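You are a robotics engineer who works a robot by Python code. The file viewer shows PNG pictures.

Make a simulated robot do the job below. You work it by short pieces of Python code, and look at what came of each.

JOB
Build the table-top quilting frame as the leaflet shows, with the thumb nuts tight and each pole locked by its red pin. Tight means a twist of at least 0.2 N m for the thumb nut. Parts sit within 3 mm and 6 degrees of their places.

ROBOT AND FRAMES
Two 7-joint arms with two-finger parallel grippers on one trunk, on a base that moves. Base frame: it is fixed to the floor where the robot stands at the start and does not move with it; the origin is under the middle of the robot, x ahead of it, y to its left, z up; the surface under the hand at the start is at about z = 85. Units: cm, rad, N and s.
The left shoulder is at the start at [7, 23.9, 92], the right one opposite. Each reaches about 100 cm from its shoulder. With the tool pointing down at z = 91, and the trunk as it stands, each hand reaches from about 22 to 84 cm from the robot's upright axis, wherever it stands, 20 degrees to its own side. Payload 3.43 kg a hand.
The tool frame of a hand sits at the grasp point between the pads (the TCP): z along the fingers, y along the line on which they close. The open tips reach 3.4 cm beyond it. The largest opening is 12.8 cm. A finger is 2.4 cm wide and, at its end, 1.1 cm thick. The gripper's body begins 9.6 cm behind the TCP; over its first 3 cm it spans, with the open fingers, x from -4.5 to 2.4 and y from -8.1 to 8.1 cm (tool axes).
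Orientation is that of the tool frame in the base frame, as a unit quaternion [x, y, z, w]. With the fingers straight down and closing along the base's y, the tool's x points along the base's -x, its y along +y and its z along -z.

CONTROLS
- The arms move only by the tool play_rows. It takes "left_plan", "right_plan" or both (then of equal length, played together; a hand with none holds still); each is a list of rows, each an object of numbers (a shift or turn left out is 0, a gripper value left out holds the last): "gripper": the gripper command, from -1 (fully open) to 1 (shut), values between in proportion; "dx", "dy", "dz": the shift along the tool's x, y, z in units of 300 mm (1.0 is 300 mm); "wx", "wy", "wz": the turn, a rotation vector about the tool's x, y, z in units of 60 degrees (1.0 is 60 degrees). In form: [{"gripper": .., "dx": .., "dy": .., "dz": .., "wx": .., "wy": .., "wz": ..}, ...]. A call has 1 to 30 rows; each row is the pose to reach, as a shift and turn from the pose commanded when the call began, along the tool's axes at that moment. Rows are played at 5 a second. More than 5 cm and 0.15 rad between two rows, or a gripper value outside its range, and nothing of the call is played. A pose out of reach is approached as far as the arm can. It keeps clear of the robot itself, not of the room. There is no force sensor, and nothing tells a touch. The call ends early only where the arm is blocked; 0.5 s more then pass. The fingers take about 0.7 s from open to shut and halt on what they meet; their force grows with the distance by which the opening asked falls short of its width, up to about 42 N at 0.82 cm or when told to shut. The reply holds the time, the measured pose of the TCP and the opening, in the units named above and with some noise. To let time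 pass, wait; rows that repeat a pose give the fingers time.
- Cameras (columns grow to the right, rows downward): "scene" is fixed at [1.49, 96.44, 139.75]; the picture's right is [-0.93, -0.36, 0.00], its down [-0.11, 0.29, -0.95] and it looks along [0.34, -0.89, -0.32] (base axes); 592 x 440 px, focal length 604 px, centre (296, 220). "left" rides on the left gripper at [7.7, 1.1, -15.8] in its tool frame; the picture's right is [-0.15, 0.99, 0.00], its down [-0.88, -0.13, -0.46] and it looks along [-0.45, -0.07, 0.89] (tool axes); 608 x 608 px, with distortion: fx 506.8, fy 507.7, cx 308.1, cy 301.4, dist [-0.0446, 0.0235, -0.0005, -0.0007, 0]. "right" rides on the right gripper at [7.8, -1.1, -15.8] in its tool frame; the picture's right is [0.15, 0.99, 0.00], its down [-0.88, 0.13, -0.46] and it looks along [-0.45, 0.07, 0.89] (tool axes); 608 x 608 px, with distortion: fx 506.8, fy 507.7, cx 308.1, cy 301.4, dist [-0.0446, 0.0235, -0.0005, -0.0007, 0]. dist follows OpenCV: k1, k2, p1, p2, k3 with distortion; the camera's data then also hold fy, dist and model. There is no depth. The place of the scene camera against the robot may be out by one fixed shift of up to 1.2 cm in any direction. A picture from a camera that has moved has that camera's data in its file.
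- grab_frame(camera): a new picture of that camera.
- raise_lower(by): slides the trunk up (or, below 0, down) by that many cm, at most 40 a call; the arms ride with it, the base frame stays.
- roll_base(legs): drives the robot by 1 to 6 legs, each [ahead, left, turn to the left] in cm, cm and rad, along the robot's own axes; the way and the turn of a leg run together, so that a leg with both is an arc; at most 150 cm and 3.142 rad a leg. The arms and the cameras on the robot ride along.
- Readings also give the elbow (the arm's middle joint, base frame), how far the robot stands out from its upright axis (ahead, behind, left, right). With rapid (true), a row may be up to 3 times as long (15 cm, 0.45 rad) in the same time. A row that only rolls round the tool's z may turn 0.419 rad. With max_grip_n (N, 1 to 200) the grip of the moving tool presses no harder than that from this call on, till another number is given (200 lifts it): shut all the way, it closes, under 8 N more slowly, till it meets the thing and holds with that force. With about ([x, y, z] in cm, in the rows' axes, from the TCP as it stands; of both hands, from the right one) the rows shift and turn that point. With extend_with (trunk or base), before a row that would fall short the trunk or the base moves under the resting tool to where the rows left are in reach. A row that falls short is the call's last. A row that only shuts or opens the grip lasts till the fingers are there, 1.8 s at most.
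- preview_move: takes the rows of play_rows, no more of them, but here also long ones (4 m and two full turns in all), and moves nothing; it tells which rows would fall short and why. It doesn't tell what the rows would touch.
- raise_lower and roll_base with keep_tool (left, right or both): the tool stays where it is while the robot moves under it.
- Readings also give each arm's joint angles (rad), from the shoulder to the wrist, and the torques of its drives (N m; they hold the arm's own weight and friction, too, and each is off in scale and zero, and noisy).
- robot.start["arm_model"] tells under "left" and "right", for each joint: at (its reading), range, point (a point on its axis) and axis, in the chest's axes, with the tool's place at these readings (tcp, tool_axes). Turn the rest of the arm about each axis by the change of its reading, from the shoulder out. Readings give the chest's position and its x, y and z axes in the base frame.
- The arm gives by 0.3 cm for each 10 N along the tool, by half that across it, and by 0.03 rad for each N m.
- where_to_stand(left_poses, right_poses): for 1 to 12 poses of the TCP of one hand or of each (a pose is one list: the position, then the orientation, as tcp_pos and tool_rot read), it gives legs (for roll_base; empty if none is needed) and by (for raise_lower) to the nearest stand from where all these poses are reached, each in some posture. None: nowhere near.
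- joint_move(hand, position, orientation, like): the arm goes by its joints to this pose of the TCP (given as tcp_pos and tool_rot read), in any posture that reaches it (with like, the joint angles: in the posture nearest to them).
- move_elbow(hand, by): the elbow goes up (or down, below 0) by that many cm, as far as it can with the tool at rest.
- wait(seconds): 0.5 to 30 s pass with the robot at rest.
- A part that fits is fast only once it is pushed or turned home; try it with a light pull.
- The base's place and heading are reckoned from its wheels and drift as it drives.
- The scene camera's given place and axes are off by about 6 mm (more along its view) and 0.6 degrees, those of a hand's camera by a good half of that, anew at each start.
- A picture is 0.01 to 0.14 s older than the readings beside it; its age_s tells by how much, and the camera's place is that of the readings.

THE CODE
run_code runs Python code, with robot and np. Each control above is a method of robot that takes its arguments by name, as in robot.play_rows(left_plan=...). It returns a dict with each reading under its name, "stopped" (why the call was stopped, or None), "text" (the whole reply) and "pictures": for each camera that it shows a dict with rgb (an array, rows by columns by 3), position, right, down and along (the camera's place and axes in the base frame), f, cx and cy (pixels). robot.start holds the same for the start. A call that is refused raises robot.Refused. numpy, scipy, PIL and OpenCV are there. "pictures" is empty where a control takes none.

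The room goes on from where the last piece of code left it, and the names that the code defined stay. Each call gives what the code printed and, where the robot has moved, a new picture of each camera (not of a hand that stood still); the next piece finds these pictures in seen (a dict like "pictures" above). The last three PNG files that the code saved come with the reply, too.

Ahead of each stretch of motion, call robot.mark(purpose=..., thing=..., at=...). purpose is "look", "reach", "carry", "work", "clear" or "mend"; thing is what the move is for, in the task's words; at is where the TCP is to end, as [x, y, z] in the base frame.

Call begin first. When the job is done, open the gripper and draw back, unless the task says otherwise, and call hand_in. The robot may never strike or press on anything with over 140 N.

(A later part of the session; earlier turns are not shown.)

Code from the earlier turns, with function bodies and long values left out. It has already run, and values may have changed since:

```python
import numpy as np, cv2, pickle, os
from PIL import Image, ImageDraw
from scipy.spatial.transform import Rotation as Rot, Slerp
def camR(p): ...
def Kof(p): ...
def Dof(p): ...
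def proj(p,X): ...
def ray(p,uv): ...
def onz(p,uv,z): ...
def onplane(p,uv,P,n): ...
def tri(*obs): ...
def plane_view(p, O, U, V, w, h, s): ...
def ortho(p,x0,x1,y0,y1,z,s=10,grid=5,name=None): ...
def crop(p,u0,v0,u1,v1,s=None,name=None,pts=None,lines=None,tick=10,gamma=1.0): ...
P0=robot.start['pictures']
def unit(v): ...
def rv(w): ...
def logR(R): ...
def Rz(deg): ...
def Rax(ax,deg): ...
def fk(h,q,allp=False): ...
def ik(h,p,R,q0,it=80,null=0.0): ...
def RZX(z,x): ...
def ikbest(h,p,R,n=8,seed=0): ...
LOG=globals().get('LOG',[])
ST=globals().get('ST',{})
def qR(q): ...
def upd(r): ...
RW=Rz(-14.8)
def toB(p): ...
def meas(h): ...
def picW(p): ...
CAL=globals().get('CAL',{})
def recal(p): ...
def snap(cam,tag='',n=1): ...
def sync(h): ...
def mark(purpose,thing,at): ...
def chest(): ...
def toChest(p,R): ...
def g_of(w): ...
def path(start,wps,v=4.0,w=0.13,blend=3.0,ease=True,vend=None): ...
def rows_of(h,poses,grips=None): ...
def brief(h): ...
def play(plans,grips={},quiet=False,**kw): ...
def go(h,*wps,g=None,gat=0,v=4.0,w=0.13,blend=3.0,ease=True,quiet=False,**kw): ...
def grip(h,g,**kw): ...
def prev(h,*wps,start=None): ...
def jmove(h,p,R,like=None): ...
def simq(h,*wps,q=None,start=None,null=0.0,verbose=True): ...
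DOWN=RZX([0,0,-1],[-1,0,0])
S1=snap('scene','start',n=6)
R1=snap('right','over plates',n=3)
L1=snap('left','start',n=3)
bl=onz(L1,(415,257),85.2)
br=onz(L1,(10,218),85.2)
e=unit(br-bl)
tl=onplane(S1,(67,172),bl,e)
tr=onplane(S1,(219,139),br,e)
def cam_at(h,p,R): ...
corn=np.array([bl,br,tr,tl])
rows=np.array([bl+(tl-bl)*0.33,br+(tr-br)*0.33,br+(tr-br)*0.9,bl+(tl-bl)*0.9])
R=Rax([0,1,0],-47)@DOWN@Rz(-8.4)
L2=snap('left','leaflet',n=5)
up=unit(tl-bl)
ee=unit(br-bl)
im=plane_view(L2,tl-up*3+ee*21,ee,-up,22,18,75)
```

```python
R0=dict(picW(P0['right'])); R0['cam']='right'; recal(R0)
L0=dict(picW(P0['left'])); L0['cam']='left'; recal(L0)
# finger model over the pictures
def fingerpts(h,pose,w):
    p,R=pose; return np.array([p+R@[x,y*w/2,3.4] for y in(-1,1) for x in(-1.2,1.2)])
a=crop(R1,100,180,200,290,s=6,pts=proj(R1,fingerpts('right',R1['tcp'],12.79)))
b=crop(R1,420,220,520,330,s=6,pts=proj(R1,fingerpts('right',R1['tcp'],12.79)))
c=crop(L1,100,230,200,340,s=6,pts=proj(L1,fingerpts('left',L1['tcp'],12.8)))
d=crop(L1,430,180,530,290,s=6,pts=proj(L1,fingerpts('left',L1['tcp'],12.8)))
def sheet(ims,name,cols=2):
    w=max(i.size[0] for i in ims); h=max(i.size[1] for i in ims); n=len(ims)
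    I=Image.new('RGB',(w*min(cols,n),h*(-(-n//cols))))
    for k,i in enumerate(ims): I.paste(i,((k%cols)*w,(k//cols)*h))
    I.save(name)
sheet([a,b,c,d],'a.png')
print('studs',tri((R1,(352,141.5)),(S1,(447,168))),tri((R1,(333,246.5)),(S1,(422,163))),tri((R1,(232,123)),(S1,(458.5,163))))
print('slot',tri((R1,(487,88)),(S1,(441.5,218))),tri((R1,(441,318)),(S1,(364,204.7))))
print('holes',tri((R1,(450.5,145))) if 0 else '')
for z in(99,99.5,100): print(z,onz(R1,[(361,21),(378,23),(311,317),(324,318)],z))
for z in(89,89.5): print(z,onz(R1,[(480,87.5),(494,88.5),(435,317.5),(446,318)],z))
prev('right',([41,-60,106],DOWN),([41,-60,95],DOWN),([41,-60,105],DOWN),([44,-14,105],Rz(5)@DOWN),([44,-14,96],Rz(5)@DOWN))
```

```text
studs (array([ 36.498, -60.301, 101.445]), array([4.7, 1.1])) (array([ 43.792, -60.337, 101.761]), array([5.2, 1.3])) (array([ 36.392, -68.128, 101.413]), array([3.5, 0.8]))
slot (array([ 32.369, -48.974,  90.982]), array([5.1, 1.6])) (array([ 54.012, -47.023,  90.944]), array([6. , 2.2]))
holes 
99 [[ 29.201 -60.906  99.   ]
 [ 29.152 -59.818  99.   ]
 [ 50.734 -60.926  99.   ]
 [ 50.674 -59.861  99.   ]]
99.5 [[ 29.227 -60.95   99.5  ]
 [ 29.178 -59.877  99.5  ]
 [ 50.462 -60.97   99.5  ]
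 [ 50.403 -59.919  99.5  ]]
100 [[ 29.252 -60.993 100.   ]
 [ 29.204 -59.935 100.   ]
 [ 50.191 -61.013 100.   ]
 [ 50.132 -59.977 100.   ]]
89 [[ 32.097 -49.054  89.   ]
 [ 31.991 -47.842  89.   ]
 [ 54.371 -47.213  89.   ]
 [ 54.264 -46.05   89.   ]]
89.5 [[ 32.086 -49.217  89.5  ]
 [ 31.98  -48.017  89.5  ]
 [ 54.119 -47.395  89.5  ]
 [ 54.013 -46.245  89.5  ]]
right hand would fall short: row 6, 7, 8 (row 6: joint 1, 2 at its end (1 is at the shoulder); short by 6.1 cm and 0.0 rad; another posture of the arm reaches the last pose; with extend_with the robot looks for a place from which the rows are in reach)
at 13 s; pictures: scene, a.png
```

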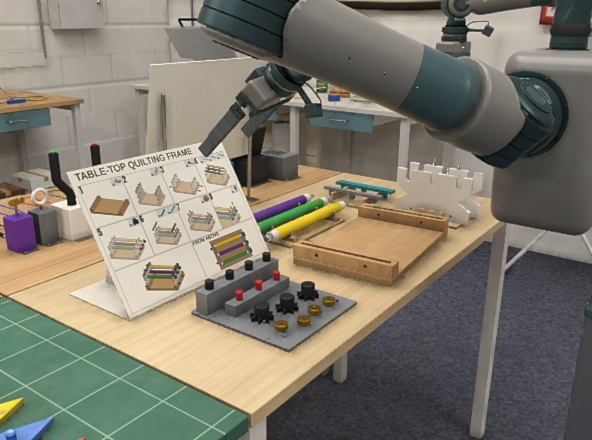

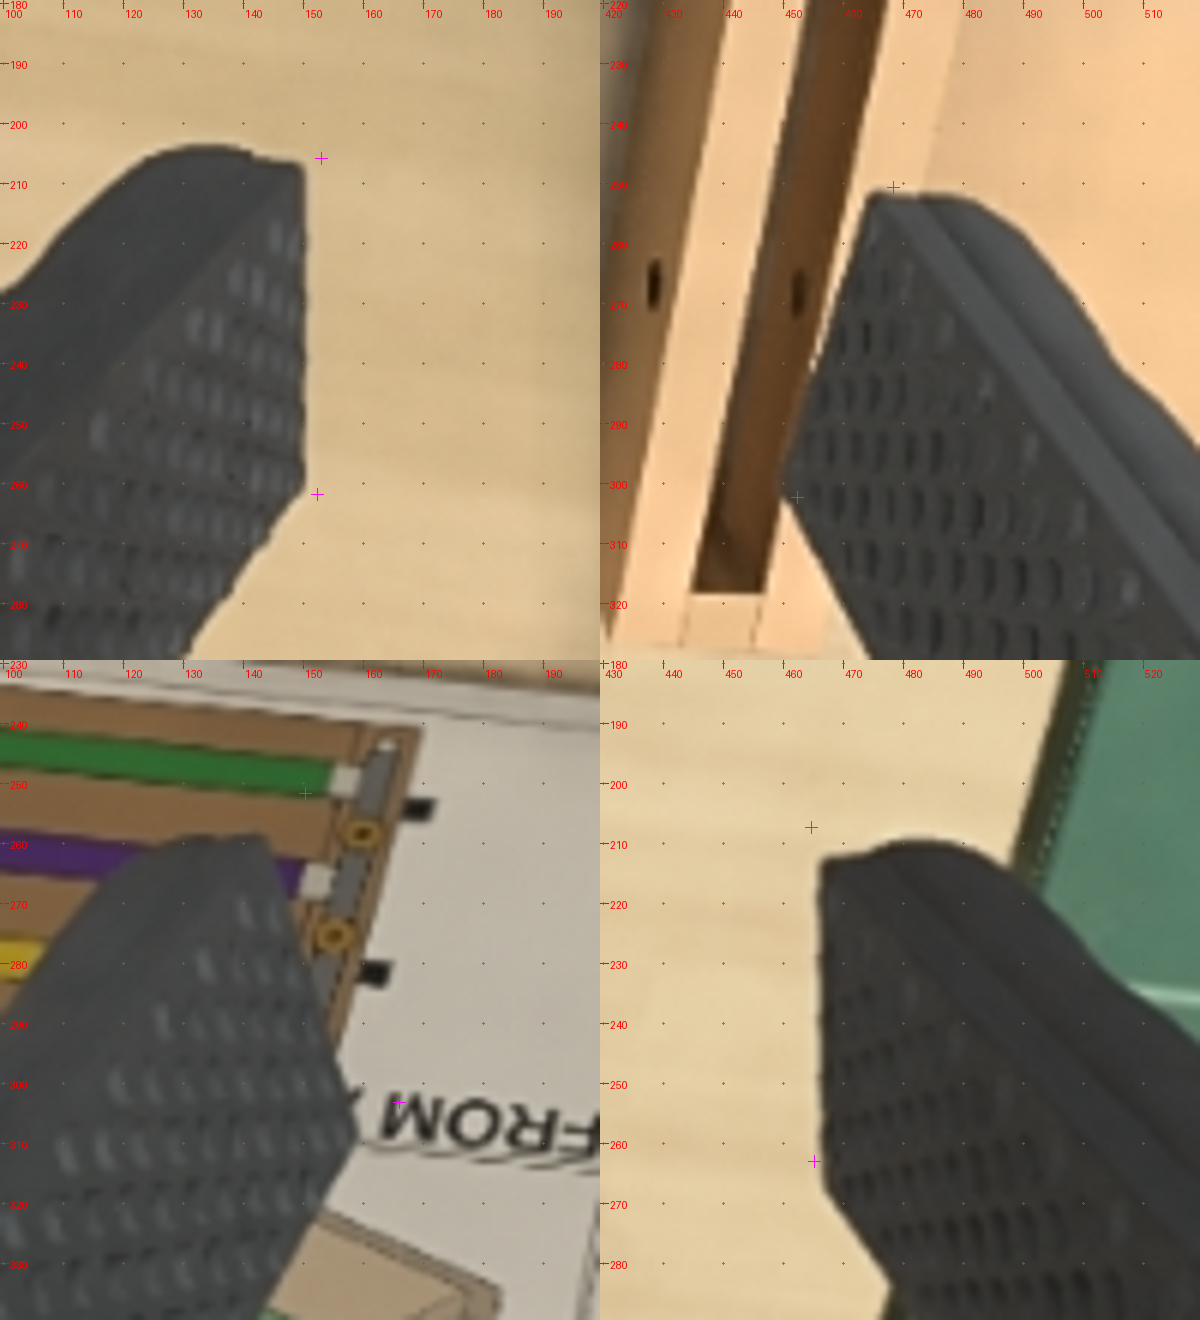

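```python
def fromChest(p,R):
    c,C=chest(); C=Rot.from_matrix(C).as_matrix(); return c+C@p,C@R
q0=np.array(ST['right_joint angles'])
pre=np.array([40.2,-60.4,110.])
for qs in ([1.28,1.35,-1.32,2.19,-1.64,1.58,-2.3],[1.5,1.3,-1.4,2.25,-1.55,1.55,-2.2]):
    q1,e,m=ik('right',*toChest(pre,DOWN),qs); print(q1.round(2),e,m)
    for t in np.linspace(0,1,9):
        T,RT,pts,_=fk('right',q0+(q1-q0)*t,True); T,RT=fromChest(T,RT); print('  ',T.round(1),np.degrees(logR(RT@DOWN.T)).round(0),fromChest(pts[3],RT)[0].round(0))
    simq('right',([40.2,-60.4,95],DOWN),([41,-60,105],DOWN),([44,-14,105],Rz(5)@DOWN),([44,-14,96],Rz(5)@DOWN),q=q1,start=(pre,DOWN))
```

```text
[ 1.48  1.28 -1.19  2.2  -1.42  1.82 -2.22] 2.805024073840536e-07 0.1872371680821887
   [ 38.4 -62.7 119.4] [ 0. -0. -0.] [ 10. -81. 147.]
   [ 36.  -66.8 118.5] [ 2. -1. -7.] [  6. -83. 143.]
   [ 34.2 -69.1 116.6] [  4.  -1. -11.] [  3. -85. 139.]
   [ 33.3 -69.7 114.2] [  7.  -1. -14.] [  2. -86. 134.]
   [ 33.5 -69.  111.8] [  9.   0. -14.] [  3. -87. 130.]
   [ 34.6 -67.3 109.9] [ 10.   1. -12.] [  5. -87. 126.]
   [ 36.2 -65.  108.9] [ 9.  1. -8.] [  9. -87. 124.]
   [ 38.2 -62.5 109. ] [ 5.  1. -4.] [ 14. -86. 124.]
   [ 40.2 -60.4 110. ] [-0.  0. -0.] [ 18. -84. 125.]
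sim right [ 1.37  0.15 -1.49  1.87 -1.75  1.68 -1.53] margin 0.23 end 0.33 err 0.00 elbow [ 45. -48. 117.]
[ 1.62  1.29 -1.35  2.2  -1.41  1.77 -2.22] 2.6962165748909153e-08 0.23525885894866927
   [ 38.4 -62.7 119.4] [ 0. -0. -0.] [ 10. -81. 147.]
   [ 35.9 -67.  118.5] [ 2. -1. -7.] [  5. -83. 143.]
   [ 34.1 -69.3 116.5] [  5.  -1. -12.] [  2. -85. 139.]
   [ 33.2 -69.9 113.9] [  8.  -1. -14.] [  1. -86. 134.]
   [ 33.5 -68.9 111.4] [ 10.   0. -14.] [  3. -87. 130.]
   [ 34.6 -67.  109.6] [ 11.   1. -12.] [  5. -87. 126.]
   [ 36.3 -64.6 108.7] [10.  1. -8.] [  9. -87. 124.]
   [ 38.3 -62.2 108.8] [ 6.  1. -4.] [ 13. -86. 124.]
   [ 40.2 -60.4 110. ] [-0. -0. -0.] [ 18. -85. 126.]
sim right [ 1.45  0.16 -1.58  1.87 -1.69  1.58 -1.52] margin 0.24 end 0.43 err 0.00 elbow [ 46. -48. 120.]
at 13 s; pictures: none, as the robot has not moved
```

```python
pre=np.array([40.2,-60.4,111.])
q1,e,m=ik('right',*toChest(pre,DOWN),[1.5,1.3,-1.4,2.25,-1.55,1.55,-2.2])
mark('reach','side plate',[40.2,-60.4,95])
jmove('right',pre,DOWN,like=q1)
R2=snap('right','above plate',n=4)
crop(R2,150,0,520,430,s=3,name='a.png',tick=20)
```

```text
right t=19.6 tcp [ 40.14 -60.38 111.02] err [-0.06  0.02  0.02] [ 0.08  0.24 -0.15] width 12.79 q [ 1.51  1.29 -1.24  2.21 -1.42  1.8  -2.21] stopped None
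at 20 s; pictures: scene, right, a.png
```

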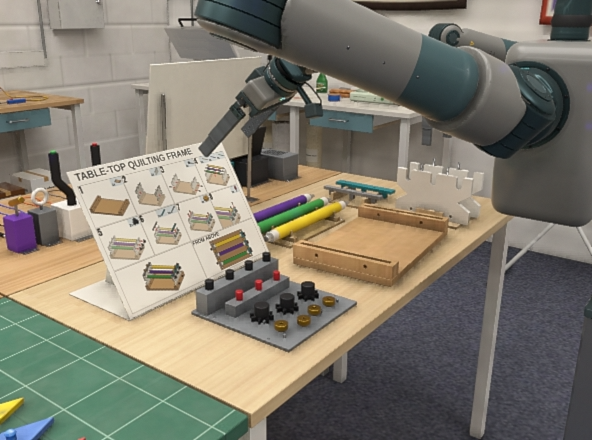

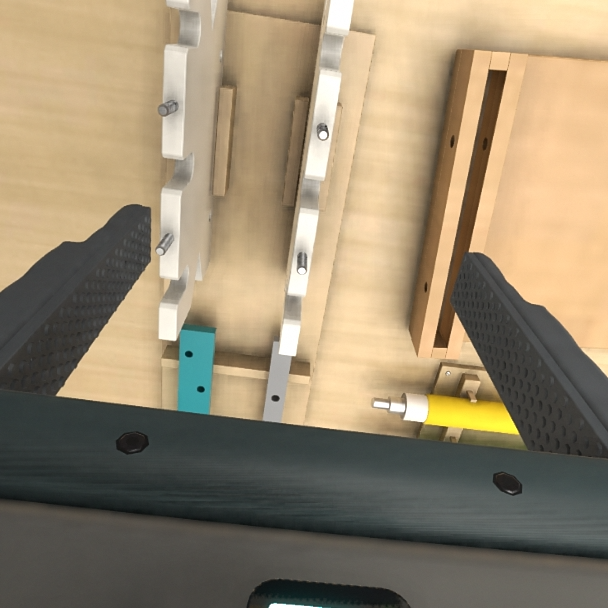

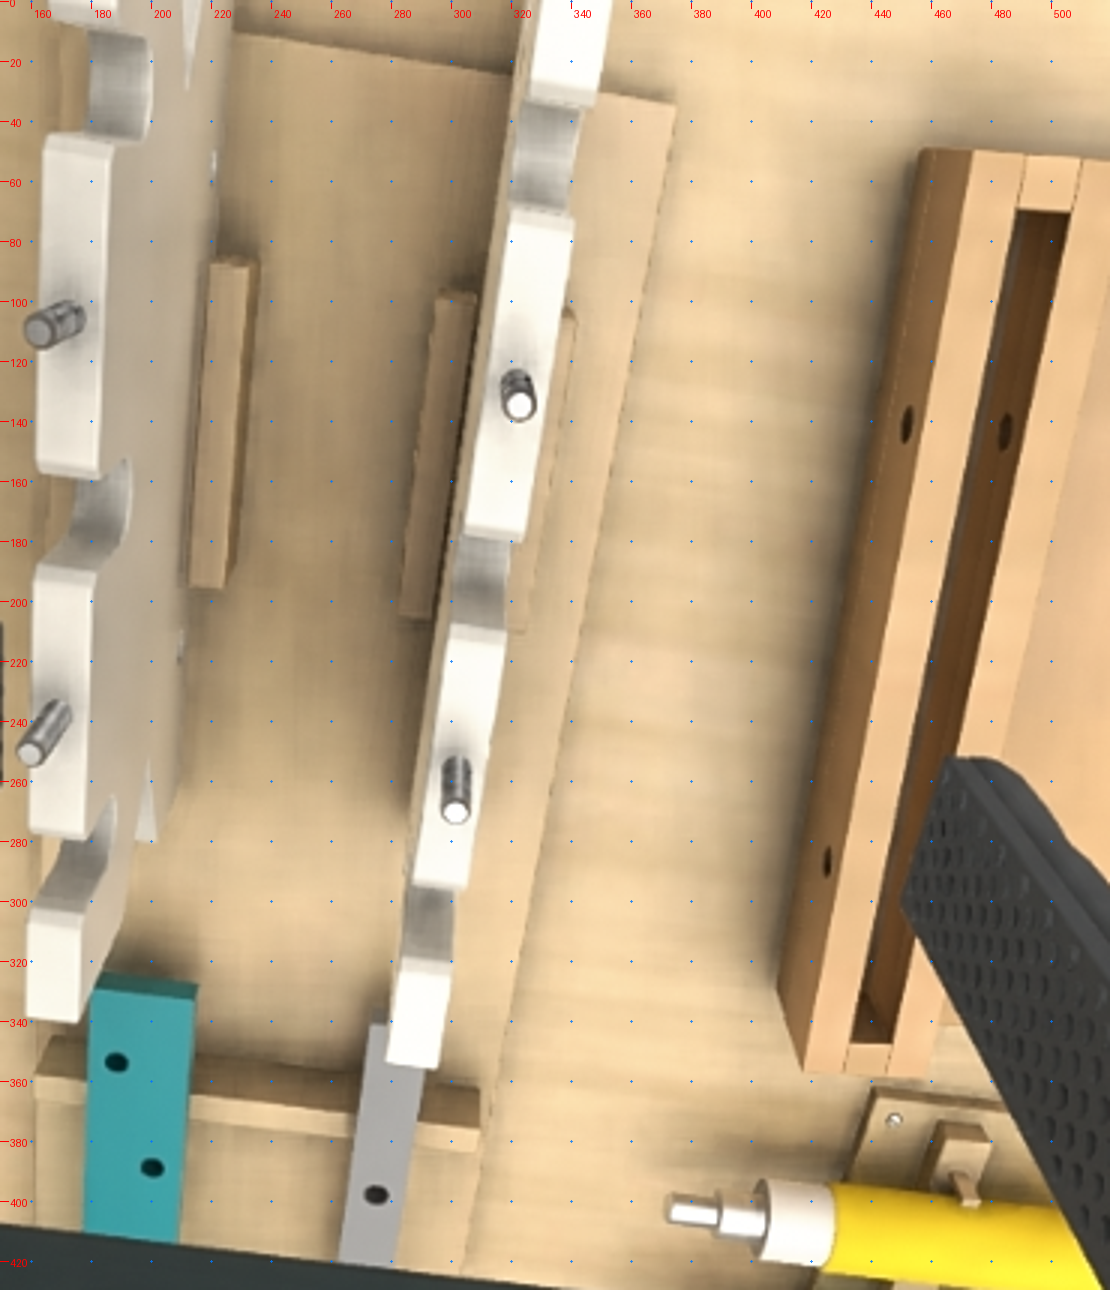

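```python
lib5 = r'''
from scipy.ndimage import map_coordinates, gaussian_filter
def sheet(ims,name,cols=2):
    w=max(i.size[0] for i in ims); h=max(i.size[1] for i in ims); n=len(ims)
    I=Image.new('RGB',(w*min(cols,n),h*(-(-n//cols))))
    for k,i in enumerate(ims): I.paste(i,((k%cols)*w,(k//cols)*h))
    I.save(name)
def seg(a,b,n=None,m=0.15,step=0.5):
    a=np.asarray(a,float); b=np.asarray(b,float); L=np.linalg.norm(b-a)
    t=np.linspace(m/L,1-m/L,n)[:,None]
    return a+(b-a)*t, np.tile((b-a)/L,(n,1))
def circ(c,ax,r,n=16,a0=0,a1=360,ref=None):
    ax=unit(ax); e1=unit(np.cross(ax,[0.3,0.5,0.8])) if ref is None else unit(np.asarray(ref)-ax*(np.asarray(ref)@ax)); e2=np.cross(ax,e1)
    t=np.radians(np.linspace(a0,a1,n,endpoint=(a1-a0<360)))[:,None]
    return np.asarray(c)+r*(np.cos(t)*e1+np.sin(t)*e2), -np.sin(t)*e1+np.cos(t)*e2
def cylsil(a,b,r,C,n=8,m=0.1):
    a=np.asarray(a,float); b=np.asarray(b,float); ax=unit(b-a); d=C-a; d=d-ax*(d@ax); D=np.linalg.norm(d); d/=D; e=np.cross(ax,d)
    c=r/D; s=np.sqrt(1-c*c); out=[]
    for sg in(-1,1):
        o=r*(c*d+sg*s*e); out.append(seg(a+o,b+o,n,m))
    return cat(out)
def cat(L): return np.vstack([a[0] for a in L]),np.vstack([a[1] for a in L])
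def xf(pose,E): p,R=pose; return E[0]@R.T+p,E[1]@R.T
def hitbox(C,X,box,eps=0.06):
    (p,R),lo,hi=box; c=(C-p)@R; x=(X-p)@R; d=x-c; d[np.abs(d)<1e-9]=1e-9
    t0=(np.asarray(lo)+eps-c)/d; t1=(np.asarray(hi)-eps-c)/d
    a=np.minimum(t0,t1).max(1); b=np.maximum(t0,t1).min(1)
    return (a<b)&(a<1)&(b>0)
def gripboxes(pose,w,mg=0.25):
    B=[]
    for s in(-1,1):
        for z0,z1,t in[(0,3.4+mg,1.5),(-9.7,0,2.6)]:
            ys=sorted([s*(w/2-mg),s*(w/2+t+mg)]); B.append((pose,[-1.2-mg,ys[0],z0],[1.2+mg,ys[1],z1]))
    return B
def bodymask(p,uv):
    if p['cam']=='right': return uv[:,1]>384+uv[:,0]*0.113
    if p['cam']=='left': return uv[:,1]>472-uv[:,0]*0.108
    return np.zeros(len(uv),bool)
def findedges(p,uv,t,rad,along=1.5,thr=4,pol=None):
    if 'fl' not in p: p['fl']=p['rgb'].astype(np.float32)
    n=np.c_[-t[:,1],t[:,0]]; s=np.arange(-rad-1,rad+1.01,0.25); al=np.linspace(-along,along,5)
    G=uv[:,None,None,:]+s[None,:,None,None]*n[:,None,None,:]+al[None,None,:,None]*t[:,None,None,:]
    G=G.astype(np.float32).reshape(len(uv),-1,2)
    prof=cv2.remap(p['fl'],G[...,0],G[...,1],cv2.INTER_CUBIC).reshape(len(uv),len(s),5,3).mean(2)
    g=gaussian_filter(prof,(0,2,0),order=(0,1,0),mode='nearest')*4; mag=np.linalg.norm(g,axis=2)/1.732
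    off=np.zeros(len(uv)); st=np.zeros(len(uv))
    for i in range(len(uv)):
        m=mag[i]; k=np.where((m[1:-1]>=m[:-2])&(m[1:-1]>m[2:]))[0]+1; k=k[np.abs(s[k])<=rad]
        if len(k)==0: continue
        j=k[np.argmax(m[k]*np.exp(-0.5*(s[k]/rad)**2))]
        dd=m[j-1]-2*m[j]+m[j+1]; off[i]=s[j]+(0.25*0.5*(m[j-1]-m[j+1])/dd if dd<0 else 0); st[i]=m[j]
    return uv+off[:,None]*n,n,st>thr
class Fit:
    def __init__(s): s.v={}; s.prior={}; s.items=[]; s.pts=[]; s.pics={}; s.extra=[]
    def par(s,**kw):
        for k,a in kw.items(): s.v[k]=float(a[0]); s.prior[k]=(float(a[0]),float(a[1]))
    def camcal(s,cam,free=True,st=0.35,sr=0.006):
        w,t=CAL.get(cam,(np.zeros(3),np.zeros(3)))
        for i in range(3):
            s.v[f'{cam}_w{i}']=w[i]; s.v[f'{cam}_t{i}']=t[i]
            s.prior[f'{cam}_w{i}']=(0,sr) if free else (w[i],0); s.prior[f'{cam}_t{i}']=(0,st) if free else (t[i],0)
    def pic(s,p,st=0.03,sr=0.0008):
        k=p['id']
        if k in s.pics: return
        s.pics[k]=p
        if p['cam']+'_w0' not in s.v: s.camcal(p['cam'],False)
        if p['cam']=='scene': st=sr=0
        for i in range(3): s.par(**{f'p{k}_w{i}':(0,sr),f'p{k}_t{i}':(0,st)})
    def cam(s,k,v):
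        p=s.pics[k]; c=p['cam']; raw=p['raw']
        if 'R0' not in raw: raw['R0']=Rot.from_matrix(np.array([raw['right'],raw['down'],raw['along']]).T).as_matrix()
        R=raw['R0']; C=raw['position']+R@[v[f'{c}_t{i}'] for i in range(3)]; R=R@rv(np.array([v[f'{c}_w{i}'] for i in range(3)]))
        o={a:p[a] for a in('f','cx','cy','fy','dist','cam','rgb','width','id') if a in p}
        if c!='scene':
            dR=rv(np.array([v[f'p{k}_w{i}'] for i in range(3)])); dt=np.array([v[f'p{k}_t{i}'] for i in range(3)]); T,RT=p['tcp']
            C=T+dt+dR@(C-T); R=dR@R; o['tcp']=(T+dt,dR@RT)
        o['position']=C; o['right'],o['down'],o['along']=R.T
        return o
    def edges(s,p,fn,occ=None,sig=0.5,thr=4,along=1.5,mg=0.25):
        s.pic(p); s.items.append(dict(k=p['id'],fn=fn,occ=occ,sig=sig,thr=thr,along=along,mg=mg))
    def point(s,p,fn,uv,sig=0.5):
        s.pic(p); s.pts.append((p['id'],fn,np.array(uv,float),sig))
    def search(s,rad):
        for it in s.items:
            p=s.pics[it['k']]; c=s.cam(it['k'],s.v); X,T=it['fn'](s.v,c); uv=proj(c,X); t=proj(c,X+0.01*T)-uv; t/=np.linalg.norm(t,axis=1)[:,None]+1e-12
            h,w=p['rgb'].shape[:2]; ok=(uv[:,0]>4)&(uv[:,0]<w-5)&(uv[:,1]>4)&(uv[:,1]<h-5)&~bodymask(p,uv)
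            boxes=list(it['occ'](s.v,c)) if it['occ'] else []
            if p['cam']!='scene' and it['mg'] is not None: boxes+=gripboxes(c['tcp'],p['width'],it['mg'])
            for b in boxes: ok&=~hitbox(c['position'],X,b)
            idx=np.where(ok)[0]; it['vis']=idx
            if len(idx):
                m,n,good=findedges(p,uv[idx],t[idx],rad,it['along'],it['thr']); it['idx']=idx[good]; it['m']=m[good]; it['n']=n[good]
            else: it['idx']=idx; it['m']=np.zeros((0,2)); it['n']=np.zeros((0,2))
    def res(s,v):
        cams={k:s.cam(k,v) for k in s.pics}; out=[]
        for it in s.items:
            if len(it.get('idx',[]))==0: out.append(np.zeros(0)); continue
            c=cams[it['k']]; X,T=it['fn'](v,c); out.append(((proj(c,X[it['idx']])-it['m'])*it['n']).sum(1)/it['sig'])
        for k,fn,uv,sig in s.pts: out.append(((proj(cams[k],fn(v,cams[k]))-uv)/sig).ravel())
        for fn in s.extra: out.append(np.atleast_1d(fn(v)))
        return out
    def solve(s,rads=(4,2.5,1.5,1.2),show=None):
        names=[k for k in s.v if s.prior[k][1]>0]; mu=np.array([s.prior[k][0] for k in names]); sg=np.array([s.prior[k][1] for k in names])
        for rad in rads:
            if rad: s.search(rad)
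            x=(np.array([s.v[k] for k in names])-mu)/sg
            def f(x):
                v=dict(s.v); v.update(zip(names,mu+sg*x)); return np.concatenate(s.res(v))
            for it in range(3):
                r=f(x); J=np.array([(f(x+1e-3*e)-r)/1e-3 for e in np.eye(len(x))]).T; dx=np.zeros(len(x))
                for k in range(8):
                    W=1/(1+((r+J@dx)/max(1.0,(rad or 4)/2))**2); H=J.T@(J*W[:,None])+np.eye(len(x)); dx=-np.linalg.solve(H,J.T@(W*r)+x)
                x=x+dx
                if np.abs(J@dx).max()<0.3: break
            s.v.update(zip(names,mu+sg*x))
        s.sd=dict(zip(names,sg*np.sqrt(np.diag(np.linalg.inv(H)))))
        rs=s.res(s.v)
        print('edges:',' '.join('%d:%d/%d %.2f'%(it['k'],len(it['idx']),len(it['vis']),np.median(np.abs(r))*it['sig'] if len(r) else 0) for it,r in zip(s.items,rs)))
        if s.pts: print('points px:',[round(float(np.abs(r).max()*p[3]),1) for p,r in zip(s.pts,rs[len(s.items):])])
        print('  '.join('%s=%.3f(%.3f)'%(k,s.v[k],s.sd[k]) for k in names if not(k[0]=='p' and k[1].isdigit()) and (show is None or k in show)))
        for k in s.pics:
            if s.pics[k]['cam']!='scene': print('   pic',k,np.array([s.v[f'p{k}_t{i}'] for i in range(3)]).round(2),np.degrees([s.v[f'p{k}_w{i}'] for i in range(3)]).round(2),end=';')
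        print()
        return s.v
    def draw(s,p,box=None,sc=None,gamma=1.0):
        k=p['id']; c=s.cam(k,s.v); A=[];M=[]
        for it in s.items:
            if it['k']==k:
                X,T=it['fn'](s.v,c); A.append(proj(c,X[it['vis']]) if 'vis' in it else proj(c,X)); M.append(it.get('m',np.zeros((0,2))))
        for kk,fn,uv,sig in s.pts:
            if kk==k: A.append(proj(c,fn(s.v,c)).reshape(-1,2)); M.append(uv.reshape(-1,2))
        A=np.vstack(A); M=np.vstack(M); h,w=p['rgb'].shape[:2]
        if box is None: box=(max(0,int(A[:,0].min())-12),max(0,int(A[:,1].min())-12),min(w,int(A[:,0].max())+12),min(h,int(A[:,1].max())+12))
        if sc is None: sc=max(1,min(10,int(1000/max(box[2]-box[0],box[3]-box[1]))))
        I=crop(p,*box,s=sc,tick=20 if sc<6 else 10,gamma=gamma); d=ImageDraw.Draw(I)
        for Q,col,r in((M,(0,200,0),1.6),(A,(255,0,255),1.0)):
            for u,v in Q:
                x,y=(u-box[0]+.5)*sc,(v-box[1]+.5)*sc; d.ellipse([x-r,y-r,x+r,y+r],fill=col)
        return I
    def keepcal(s,cam):
        CAL[cam]=(np.array([s.v[f'{cam}_w{i}'] for i in range(3)]),np.array([s.v[f'{cam}_t{i}'] for i in range(3)]))
        for p in LOG:
            if p['cam']==cam: recal(p)
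# ---- the base
def basepose(v,n='b'): return np.array([v[n+'u'],v[n+'v'],v['zt']]),Rz(v[n+'yaw'])
def baseboxes(v,n='b'):
    P=basepose(v,n); B=[(P,[-v['La']/2,-v['Bc']-v['Wr']/2,0],[v['La']/2,v['Bc']+v['Wr']/2,v['hb']])]
    for s in(-1,1):
        c=s*v['Bc']
        B.append((P,[-v['La']/2,c-v['Wr']/2,0],[v['La']/2,c-v['Ws']/2,v['H']])); B.append((P,[-v['La']/2,c+v['Ws']/2,0],[v['La']/2,c+v['Wr']/2,v['H']]))
    return B
def slotedges(v,sides=(-1,1),n='b'):
    E=[]; H=v['H']; l=v['Ls']/2; w=v['Ws']/2
    for s in sides:
        c=s*v['Bc']
        for t in(-1,1): E+=[seg([-l,c+t*w,H],[l,c+t*w,H],24),seg([t*l,c-w,H],[t*l,c+w,H],5,0.25)]
    return xf(basepose(v,n),cat(E))
def railedges(v,sides=(-1,1),n='b'):
    E=[]; H=v['H']; l=v['La']/2; w=v['Wr']/2
    for s in sides:
        c=s*v['Bc']
        for t in(-1,1): E+=[seg([-l,c+t*w,H],[l,c+t*w,H],20),seg([t*l,c-w,H],[t*l,c+w,H],8,0.25)]
        for t in(-1,1): E+=[seg([t*l,c+s*w,0],[t*l,c+s*w,H],6,0.4)]
    for t in(-1,1): E+=[seg([t*l,-v['Bc']+w,v['hb']],[t*l,v['Bc']-w,v['hb']],24)]
    return xf(basepose(v,n),cat(E))
def hole(v,i,s,face=1,n='b'):
    p,R=basepose(v,n); return p+R@[i*v['ha'],s*(v['Bc']+face*v['Wr']/2),v['hz']]
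def blob(p,uv,r=5,dark=True,frac=0.5):
    u,v=int(round(uv[0])),int(round(uv[1])); g=p['rgb'][v-r:v+r+1,u-r:u+r+1].astype(float).mean(2)
    if not dark: g=-g
    bg=np.median(np.r_[g[0],g[-1],g[:,0],g[:,-1]]); w=np.clip((bg-g)/(bg-g.min()),0,1); w=np.clip((w-frac+0.2)/0.4,0,1)
    yy,xx=np.mgrid[-r:r+1,-r:r+1]; return np.array([u+(w*xx).sum()/w.sum(),v+(w*yy).sum()/w.sum()])
'''
open('lib5.py','w').write(lib5); exec(lib5)
F=Fit(); F.camcal('right'); F.camcal('scene',st=1.0,sr=0.011)
F.par(zt=(85,0.3),bu=(44.4,1),bv=(-31.6,1),byaw=(4.7,2),La=(24.6,.5),Bc=(16.1,.5),Wr=(3.8,.3),Ws=(1.25,.2),Ls=(22.2,.5),H=(4.5,.5),hb=(1.2,.3),ha=(6,.5),hz=(2.9,.5))
R0['id']=900; R0['tcp']=(RW.T@np.array(robot.start['right_tcp_pos']),RW.T@qR(robot.start['right_tool_rot'])); R0['width']=12.8
for p,uvs in[(R1,[(450.3,145),(428.5,267)]),(R2,[(452,141),(425,287)])]:
    for i,uv in zip((-1,1),uvs): F.point(p,lambda v,c,i=i:hole(v,i,-1),blob(p,uv,4 if p is R1 else 5),0.5)
for i,s,f,uv in[(1,1,1,(316,254.5)),(-1,1,1,(364.5,265.7)),(1,-1,-1,(378,214.2)),(-1,-1,-1,(420.5,222))]:
    F.point(S1,lambda v,c,i=i,s=s,f=f:hole(v,i,s,f),blob(S1,uv,3),0.3)
def sc(v,a,b,s=-1): p,R=basepose(v); return p+R@[a*v['Ls']/2,s*v['Bc']+b*v['Ws']/2,v['H']]
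F.point(R1,lambda v,c:np.array([sc(v,-1,-1),sc(v,-1,1),sc(v,1,-1),sc(v,1,1)]),[(480,87.5),(494,88.5),(435,317.5),(446,318)],1)
F.point(R2,lambda v,c:np.array([sc(v,-1,-1),sc(v,-1,1),sc(v,1,-1),sc(v,1,1)]),[(488.5,68.7),(506,70),(433.7,346.3),(447,347)],1)
F.solve(rads=(0,0))
for p in(R1,R2):
    F.edges(p,lambda v,c:slotedges(v,(-1,))); F.edges(p,lambda v,c:railedges(v),lambda v,c:baseboxes(v),sig=0.7)
F.edges(S1,lambda v,c:railedges(v),lambda v,c:baseboxes(v),sig=0.7)
F.solve(rads=(3,2,1.2))
sheet([F.draw(R1,(400,50,608,350),4),F.draw(R2,(400,40,608,370),4)],'a.png'); F.draw(S1,sc=7).save('b.png')
```

```text
edges: 
points px: [0.2, 0.1, 0.2, 0.1, 0.0, 0.1, 0.0, 0.0, 0.3, 0.5]
right_w0=-0.004(0.005)  right_t0=-0.050(0.333)  right_w1=-0.007(0.004)  right_t1=0.253(0.320)  right_w2=0.004(0.005)  right_t2=0.067(0.300)  scene_w0=-0.010(0.004)  scene_t0=0.397(0.798)  scene_w1=-0.004(0.005)  scene_t1=0.020(0.627)  scene_w2=-0.002(0.005)  scene_t2=0.278(0.873)  zt=84.966(0.272)  bu=42.464(0.389)  bv=-31.039(0.371)  byaw=4.427(0.300)  La=24.600(0.500)  Bc=16.918(0.190)  Wr=3.804(0.102)  Ws=1.204(0.059)  Ls=22.276(0.178)  H=4.266(0.312)  hb=1.200(0.300)  ha=6.036(0.046)  hz=3.040(0.313)
   pic 1 [ 0.01 -0.01 -0.  ] [-0.02 -0.01 -0.  ];   pic 4 [-0.01  0.01  0.  ] [ 0.01  0.01 -0.  ];
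edges: 1:58/58 0.08 1:67/71 0.13 4:53/57 0.06 4:67/70 0.13 0:159/172 0.12
points px: [0.1, 0.2, 0.3, 0.2, 0.1, 0.1, 0.2, 0.2, 0.7, 1.2]
right_w0=-0.003(0.003)  right_t0=-0.122(0.329)  right_w1=-0.008(0.004)  right_t1=0.266(0.314)  right_w2=0.003(0.004)  right_t2=0.015(0.277)  scene_w0=-0.009(0.002)  scene_t0=0.045(0.743)  scene_w1=-0.002(0.004)  scene_t1=0.317(0.466)  scene_w2=-0.001(0.003)  scene_t2=-0.145(0.728)  zt=84.936(0.254)  bu=42.432(0.348)  bv=-31.015(0.352)  byaw=4.436(0.253)  La=24.594(0.116)  Bc=17.028(0.158)  Wr=3.695(0.023)  Ws=1.291(0.011)  Ls=22.370(0.107)  H=4.271(0.209)  hb=1.215(0.211)  ha=6.058(0.034)  hz=2.909(0.211)
   pic 1 [ 0.02 -0.01 -0.01] [-0.02 -0.02 -0.  ];   pic 4 [-0.02  0.01  0.01] [ 0.02  0.02 -0.01];
at 20 s; pictures: a.png, b.png
```

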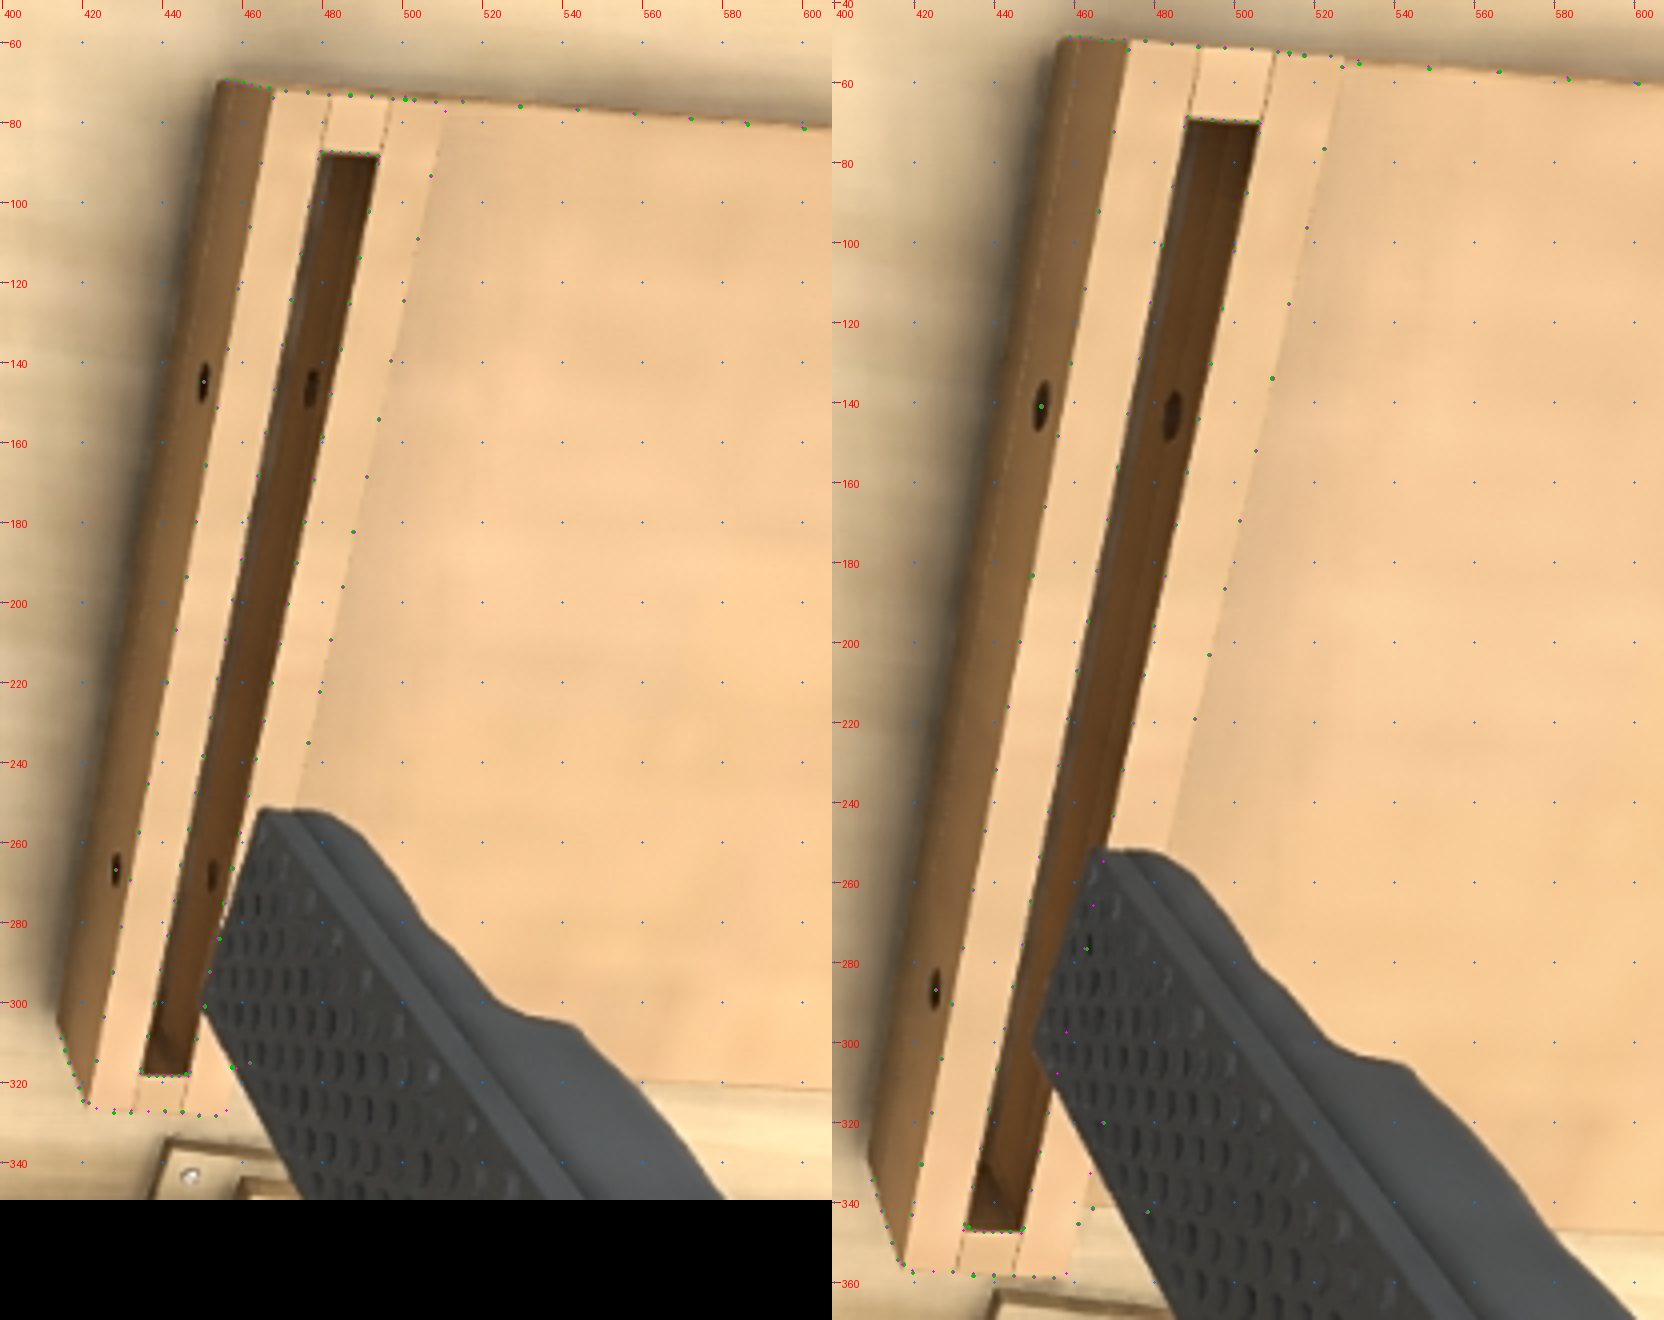

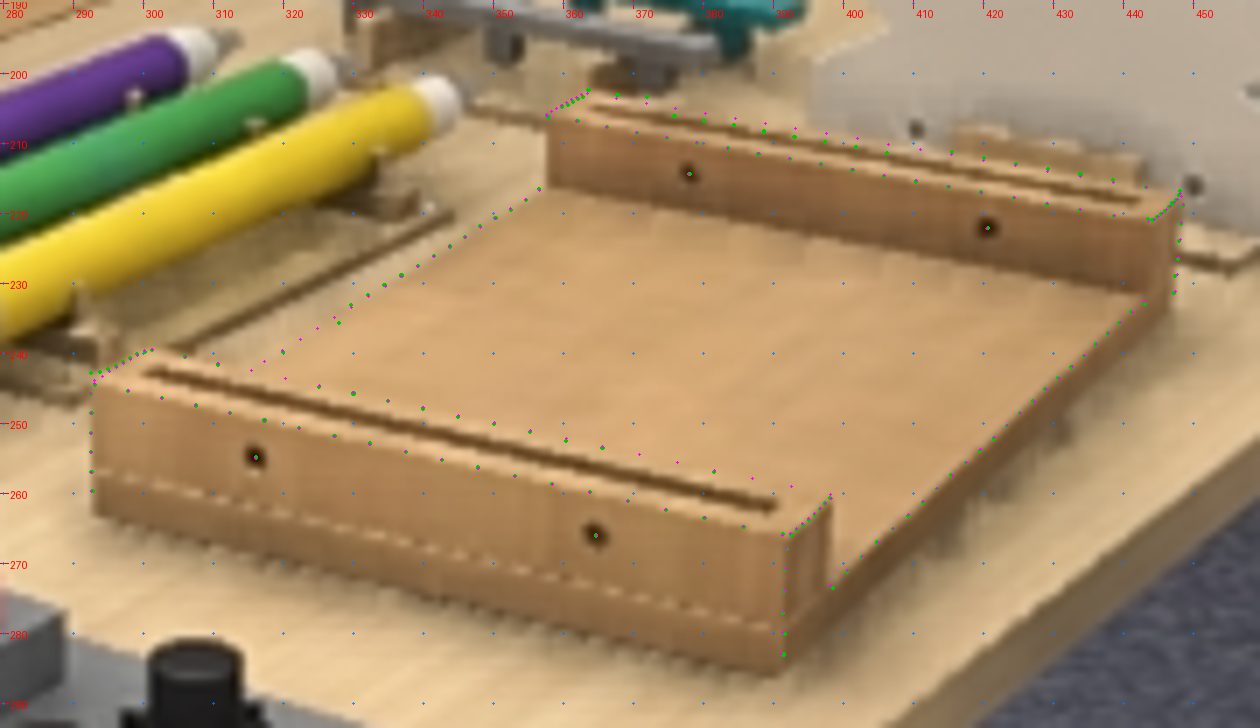

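```python
lib6 = r'''
def fingeredges(v,c):
    w=c['width']/2+v['fy']; E=[]
    for s in(-1,1):
        E+=[seg([-v['fx'],s*w,v['fz']],[v['fx'],s*w,v['fz']],10,0.25),seg([-v['fx'],s*w,v['fz']],[-v['fx'],s*w,v['fz']-4],12,0.25)]
    return xf(c['tcp'],cat(E))
def fingercorner(v,c):
    w=c['width']/2+v['fy']; p,R=c['tcp']; return np.array([p+R@[v['fx'],s*w,v['fz']] for s in(-1,1)])
def platepose(v,n): return np.array([v[n+'u'],v[n+'v'],v[n+'z']]),Rz(v[n+'yaw'])@Rax([1,0,0],v[n+'roll'])@Rax([0,1,0],v[n+'pitch'])
def platetop(v,pose):
    E=[]; l=v['Lp']/2; t=v['Tp']/2; d=v['Dn']
    for s in(-1,1):
        for k in(-1,1):
            E+=[seg([k*1.1,s*t,0],[k*(d-1.1),s*t,0],10),seg([k*(d+1.1),s*t,0],[k*l,s*t,0],5)]
        E+=[seg([s*l,-t,0],[s*l,t,0],5,0.2)]
    return xf(pose,cat(E))
def studtop(v,pose,i): return pose[0]+pose[1]@[i*v['Ds'],0,v['Hs']]
def studboxes(v,pose): return [(pose,[i*v['Ds']-.45,-.45,0.02],[i*v['Ds']+.45,.45,v['Hs']+.1]) for i in(-1,1)]
'''
open('lib6.py','w').write(lib6); exec(lib6)
F.par(fx=(1.2,0.05),fz=(3.4,0.08),fy=(0,0.04))
F.point(R1,fingercorner,[(150,207),(464.7,251.5)],1.0)
F.par(Lp=(22,.5),Tp=(1.2,.1),Dn=(7.5,.2),Ds=(3.75,.2),Hs=(2,.5))
for n,vv in(('A',-60.3),('B',-68.2)): F.par(**{n+'u':(40.1,1),n+'v':(vv,1),n+'z':(99.3,1),n+'yaw':(0,1),n+'roll':(0,.3),n+'pitch':(0,.1)})
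for p,n,uvs in[(R1,'A',[(352,141.5),(333,246.5)]),(R1,'B',[(232,123.3),(223.7,231)]),(R2,'A',[(322.7,134.2),(301.5,269.7)]),(R2,'B',[(163.3,109.7),(159.8,250.3)]),(S1,'B',[(458.5,162.5),(434,158)])]:
    for i,uv in zip((-1,1),uvs): F.point(p,lambda v,c,i=i,n=n:studtop(v,platepose(v,n),i),uv,0.6 if p is not S1 else 1)
F.solve(rads=(0,0),show=[])
for p in(R1,R2):
    F.edges(p,fingeredges,mg=None,sig=0.8)
    for n in'AB': F.edges(p,lambda v,c,n=n:platetop(v,platepose(v,n)),lambda v,c,n=n:studboxes(v,platepose(v,n)),sig=0.6)
F.solve(rads=(4,2.5,1.5))
sheet([F.draw(R1,(100,0,500,340),3),F.draw(R2,(100,0,500,370),3)],'a.png')
```

```text
edges: 1:58/58 0.09 1:67/71 0.13 4:53/57 0.07 4:67/70 0.12 0:159/172 0.11
points px: [0.1, 0.2, 0.3, 0.2, 0.1, 0.1, 0.2, 0.2, 0.7, 1.2, 0.4, 0.4, 0.1, 0.2, 0.2, 0.3, 0.0, 0.1, 0.3, 0.9, 0.5]

   pic 1 [ 0.04 -0.01 -0.02] [-0.03 -0.01  0.01];   pic 4 [-0.03  0.01  0.02] [ 0.03  0.01 -0.02];
edges: 1:50/50 0.08 1:66/69 0.14 4:51/51 0.07 4:66/68 0.12 0:164/172 0.13 1:44/44 0.24 1:67/67 0.08 1:61/61 0.11 4:36/44 0.70 4:60/60 0.11 4:50/50 0.07
points px: [0.2, 0.2, 0.3, 0.2, 0.0, 0.1, 0.2, 0.2, 0.6, 1.2, 1.2, 0.3, 0.2, 0.3, 0.2, 0.3, 0.1, 0.3, 0.3, 0.9, 0.3]
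right_w0=-0.005(0.002)  right_t0=0.271(0.062)  right_w1=-0.007(0.003)  right_t1=-0.077(0.057)  right_w2=0.004(0.001)  right_t2=-0.112(0.127)  scene_w0=-0.007(0.002)  scene_t0=-0.153(0.607)  scene_w1=0.001(0.004)  scene_t1=0.552(0.394)  scene_w2=-0.003(0.002)  scene_t2=-0.311(0.665)  zt=85.064(0.221)  bu=42.029(0.105)  bv=-30.659(0.175)  byaw=4.456(0.123)  La=24.490(0.100)  Bc=17.058(0.141)  Wr=3.677(0.021)  Ws=1.284(0.011)  Ls=22.283(0.093)  H=4.323(0.195)  hb=1.301(0.199)  ha=6.035(0.031)  hz=2.977(0.198)  fx=1.181(0.018)  fz=3.390(0.077)  fy=0.009(0.035)  Lp=22.222(0.115)  Tp=1.158(0.008)  Dn=7.500(0.200)  Ds=3.800(0.024)  Hs=2.157(0.066)  Au=40.324(0.079)  Av=-60.201(0.038)  Az=98.027(0.207)  Ayaw=-0.567(0.120)  Aroll=0.085(0.263)  Apitch=0.015(0.096)  Bu=40.259(0.074)  Bv=-68.298(0.048)  Bz=98.030(0.188)  Byaw=-0.499(0.126)  Broll=0.022(0.272)  Bpitch=-0.000(0.096)
   pic 1 [ 0.03 -0.01 -0.02] [-0.03 -0.01  0.02];   pic 4 [-0.03  0.01  0.02] [ 0.02  0.   -0.02];
at 20 s; pictures: none, as the robot has not moved
```

```python
MOUNT={}
for h in('left','right'):
    p=robot.start['pictures'][h]; T=np.array(robot.start[h+'_tcp_pos']); R=qR(robot.start[h+'_tool_rot'])
    Rc=Rot.from_matrix(camR(p).T).as_matrix(); MOUNT[h]=(R.T@(p['position']-T),R.T@Rc); print(h,MOUNT[h])
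def tcp_of(p):
    raw=p['raw']; Rc=Rot.from_matrix(np.array([raw['right'],raw['down'],raw['along']]).T).as_matrix(); t,Rm=MOUNT[p['cam']]
    R=Rc@Rm.T; return raw['position']-R@t,R
for p in LOG:
    if p['cam']!='scene':
        a=tcp_of(p); print(p['id'],(a[0]-p['tcp'][0]).round(3),np.degrees(logR(a[1]@p['tcp'][1].T)).round(2)); p['tcp']=a
_snap0=snap
def snap(cam,tag='',n=3):
    p=_snap0(cam,tag,n)
    if cam!='scene':
        p['tcp']=tcp_of(p); pickle.dump(p,open('pic%03d.pkl'%p['id'],'wb'))
    return p
F.solve(rads=(2.5,1.5))
sheet([F.draw(R1,(120,0,500,340),2),F.draw(R2,(120,0,500,370),2)],'a.png')
```

```text
left (array([  7.638,   0.965, -15.94 ]), array([[-0.149, -0.881, -0.45 ],
       [ 0.989, -0.132, -0.068],
       [ 0.001, -0.455,  0.891]]))
right (array([  7.902,  -1.26 , -15.904]), array([[ 0.148, -0.88 , -0.452],
       [ 0.989,  0.131,  0.069],
       [-0.002, -0.458,  0.889]]))
1 [0.145 0.014 0.009] [-0.16  0.06 -0.07]
2 [-0.189  0.139  0.056] [0.1  0.02 0.16]
3 [-0.049  0.004  0.029] [-0.05 -0.17  0.25]
4 [ 0.367 -0.078 -0.142] [-0.15  0.09  0.04]
edges: 1:50/50 0.08 1:66/69 0.14 4:51/51 0.07 4:65/67 0.12 0:164/172 0.12 1:44/44 0.06 1:67/67 0.08 1:61/61 0.10 4:44/44 0.08 4:60/60 0.12 4:50/50 0.07
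points px: [0.2, 0.2, 0.3, 0.2, 0.0, 0.1, 0.2, 0.2, 0.6, 1.2, 0.6, 0.3, 0.2, 0.2, 0.2, 0.3, 0.1, 0.3, 0.2, 0.9, 0.3]
right_w0=-0.005(0.002)  right_t0=0.249(0.060)  right_w1=-0.007(0.003)  right_t1=0.068(0.056)  right_w2=0.001(0.001)  right_t2=-0.081(0.128)  scene_w0=-0.007(0.002)  scene_t0=0.047(0.602)  scene_w1=-0.001(0.004)  scene_t1=0.611(0.393)  scene_w2=-0.005(0.002)  scene_t2=-0.374(0.665)  zt=85.079(0.221)  bu=42.090(0.101)  bv=-30.650(0.175)  byaw=4.621(0.118)  La=24.491(0.100)  Bc=17.094(0.140)  Wr=3.676(0.021)  Ws=1.284(0.011)  Ls=22.284(0.092)  H=4.331(0.195)  hb=1.314(0.199)  ha=6.035(0.031)  hz=2.984(0.198)  fx=1.158(0.017)  fz=3.393(0.077)  fy=0.007(0.036)  Lp=22.226(0.115)  Tp=1.159(0.008)  Dn=7.500(0.200)  Ds=3.801(0.024)  Hs=2.154(0.066)  Au=40.472(0.078)  Av=-60.222(0.037)  Az=98.060(0.207)  Ayaw=-0.403(0.114)  Aroll=0.066(0.262)  Apitch=0.014(0.096)  Bu=40.429(0.074)  Bv=-68.319(0.047)  Bz=98.075(0.188)  Byaw=-0.339(0.120)  Broll=0.010(0.272)  Bpitch=0.000(0.096)
   pic 1 [ 0.03 -0.01 -0.02] [-0.02 -0.01  0.01];   pic 4 [-0.03  0.01  0.02] [ 0.02  0.01 -0.02];
at 20 s; pictures: a.png
```

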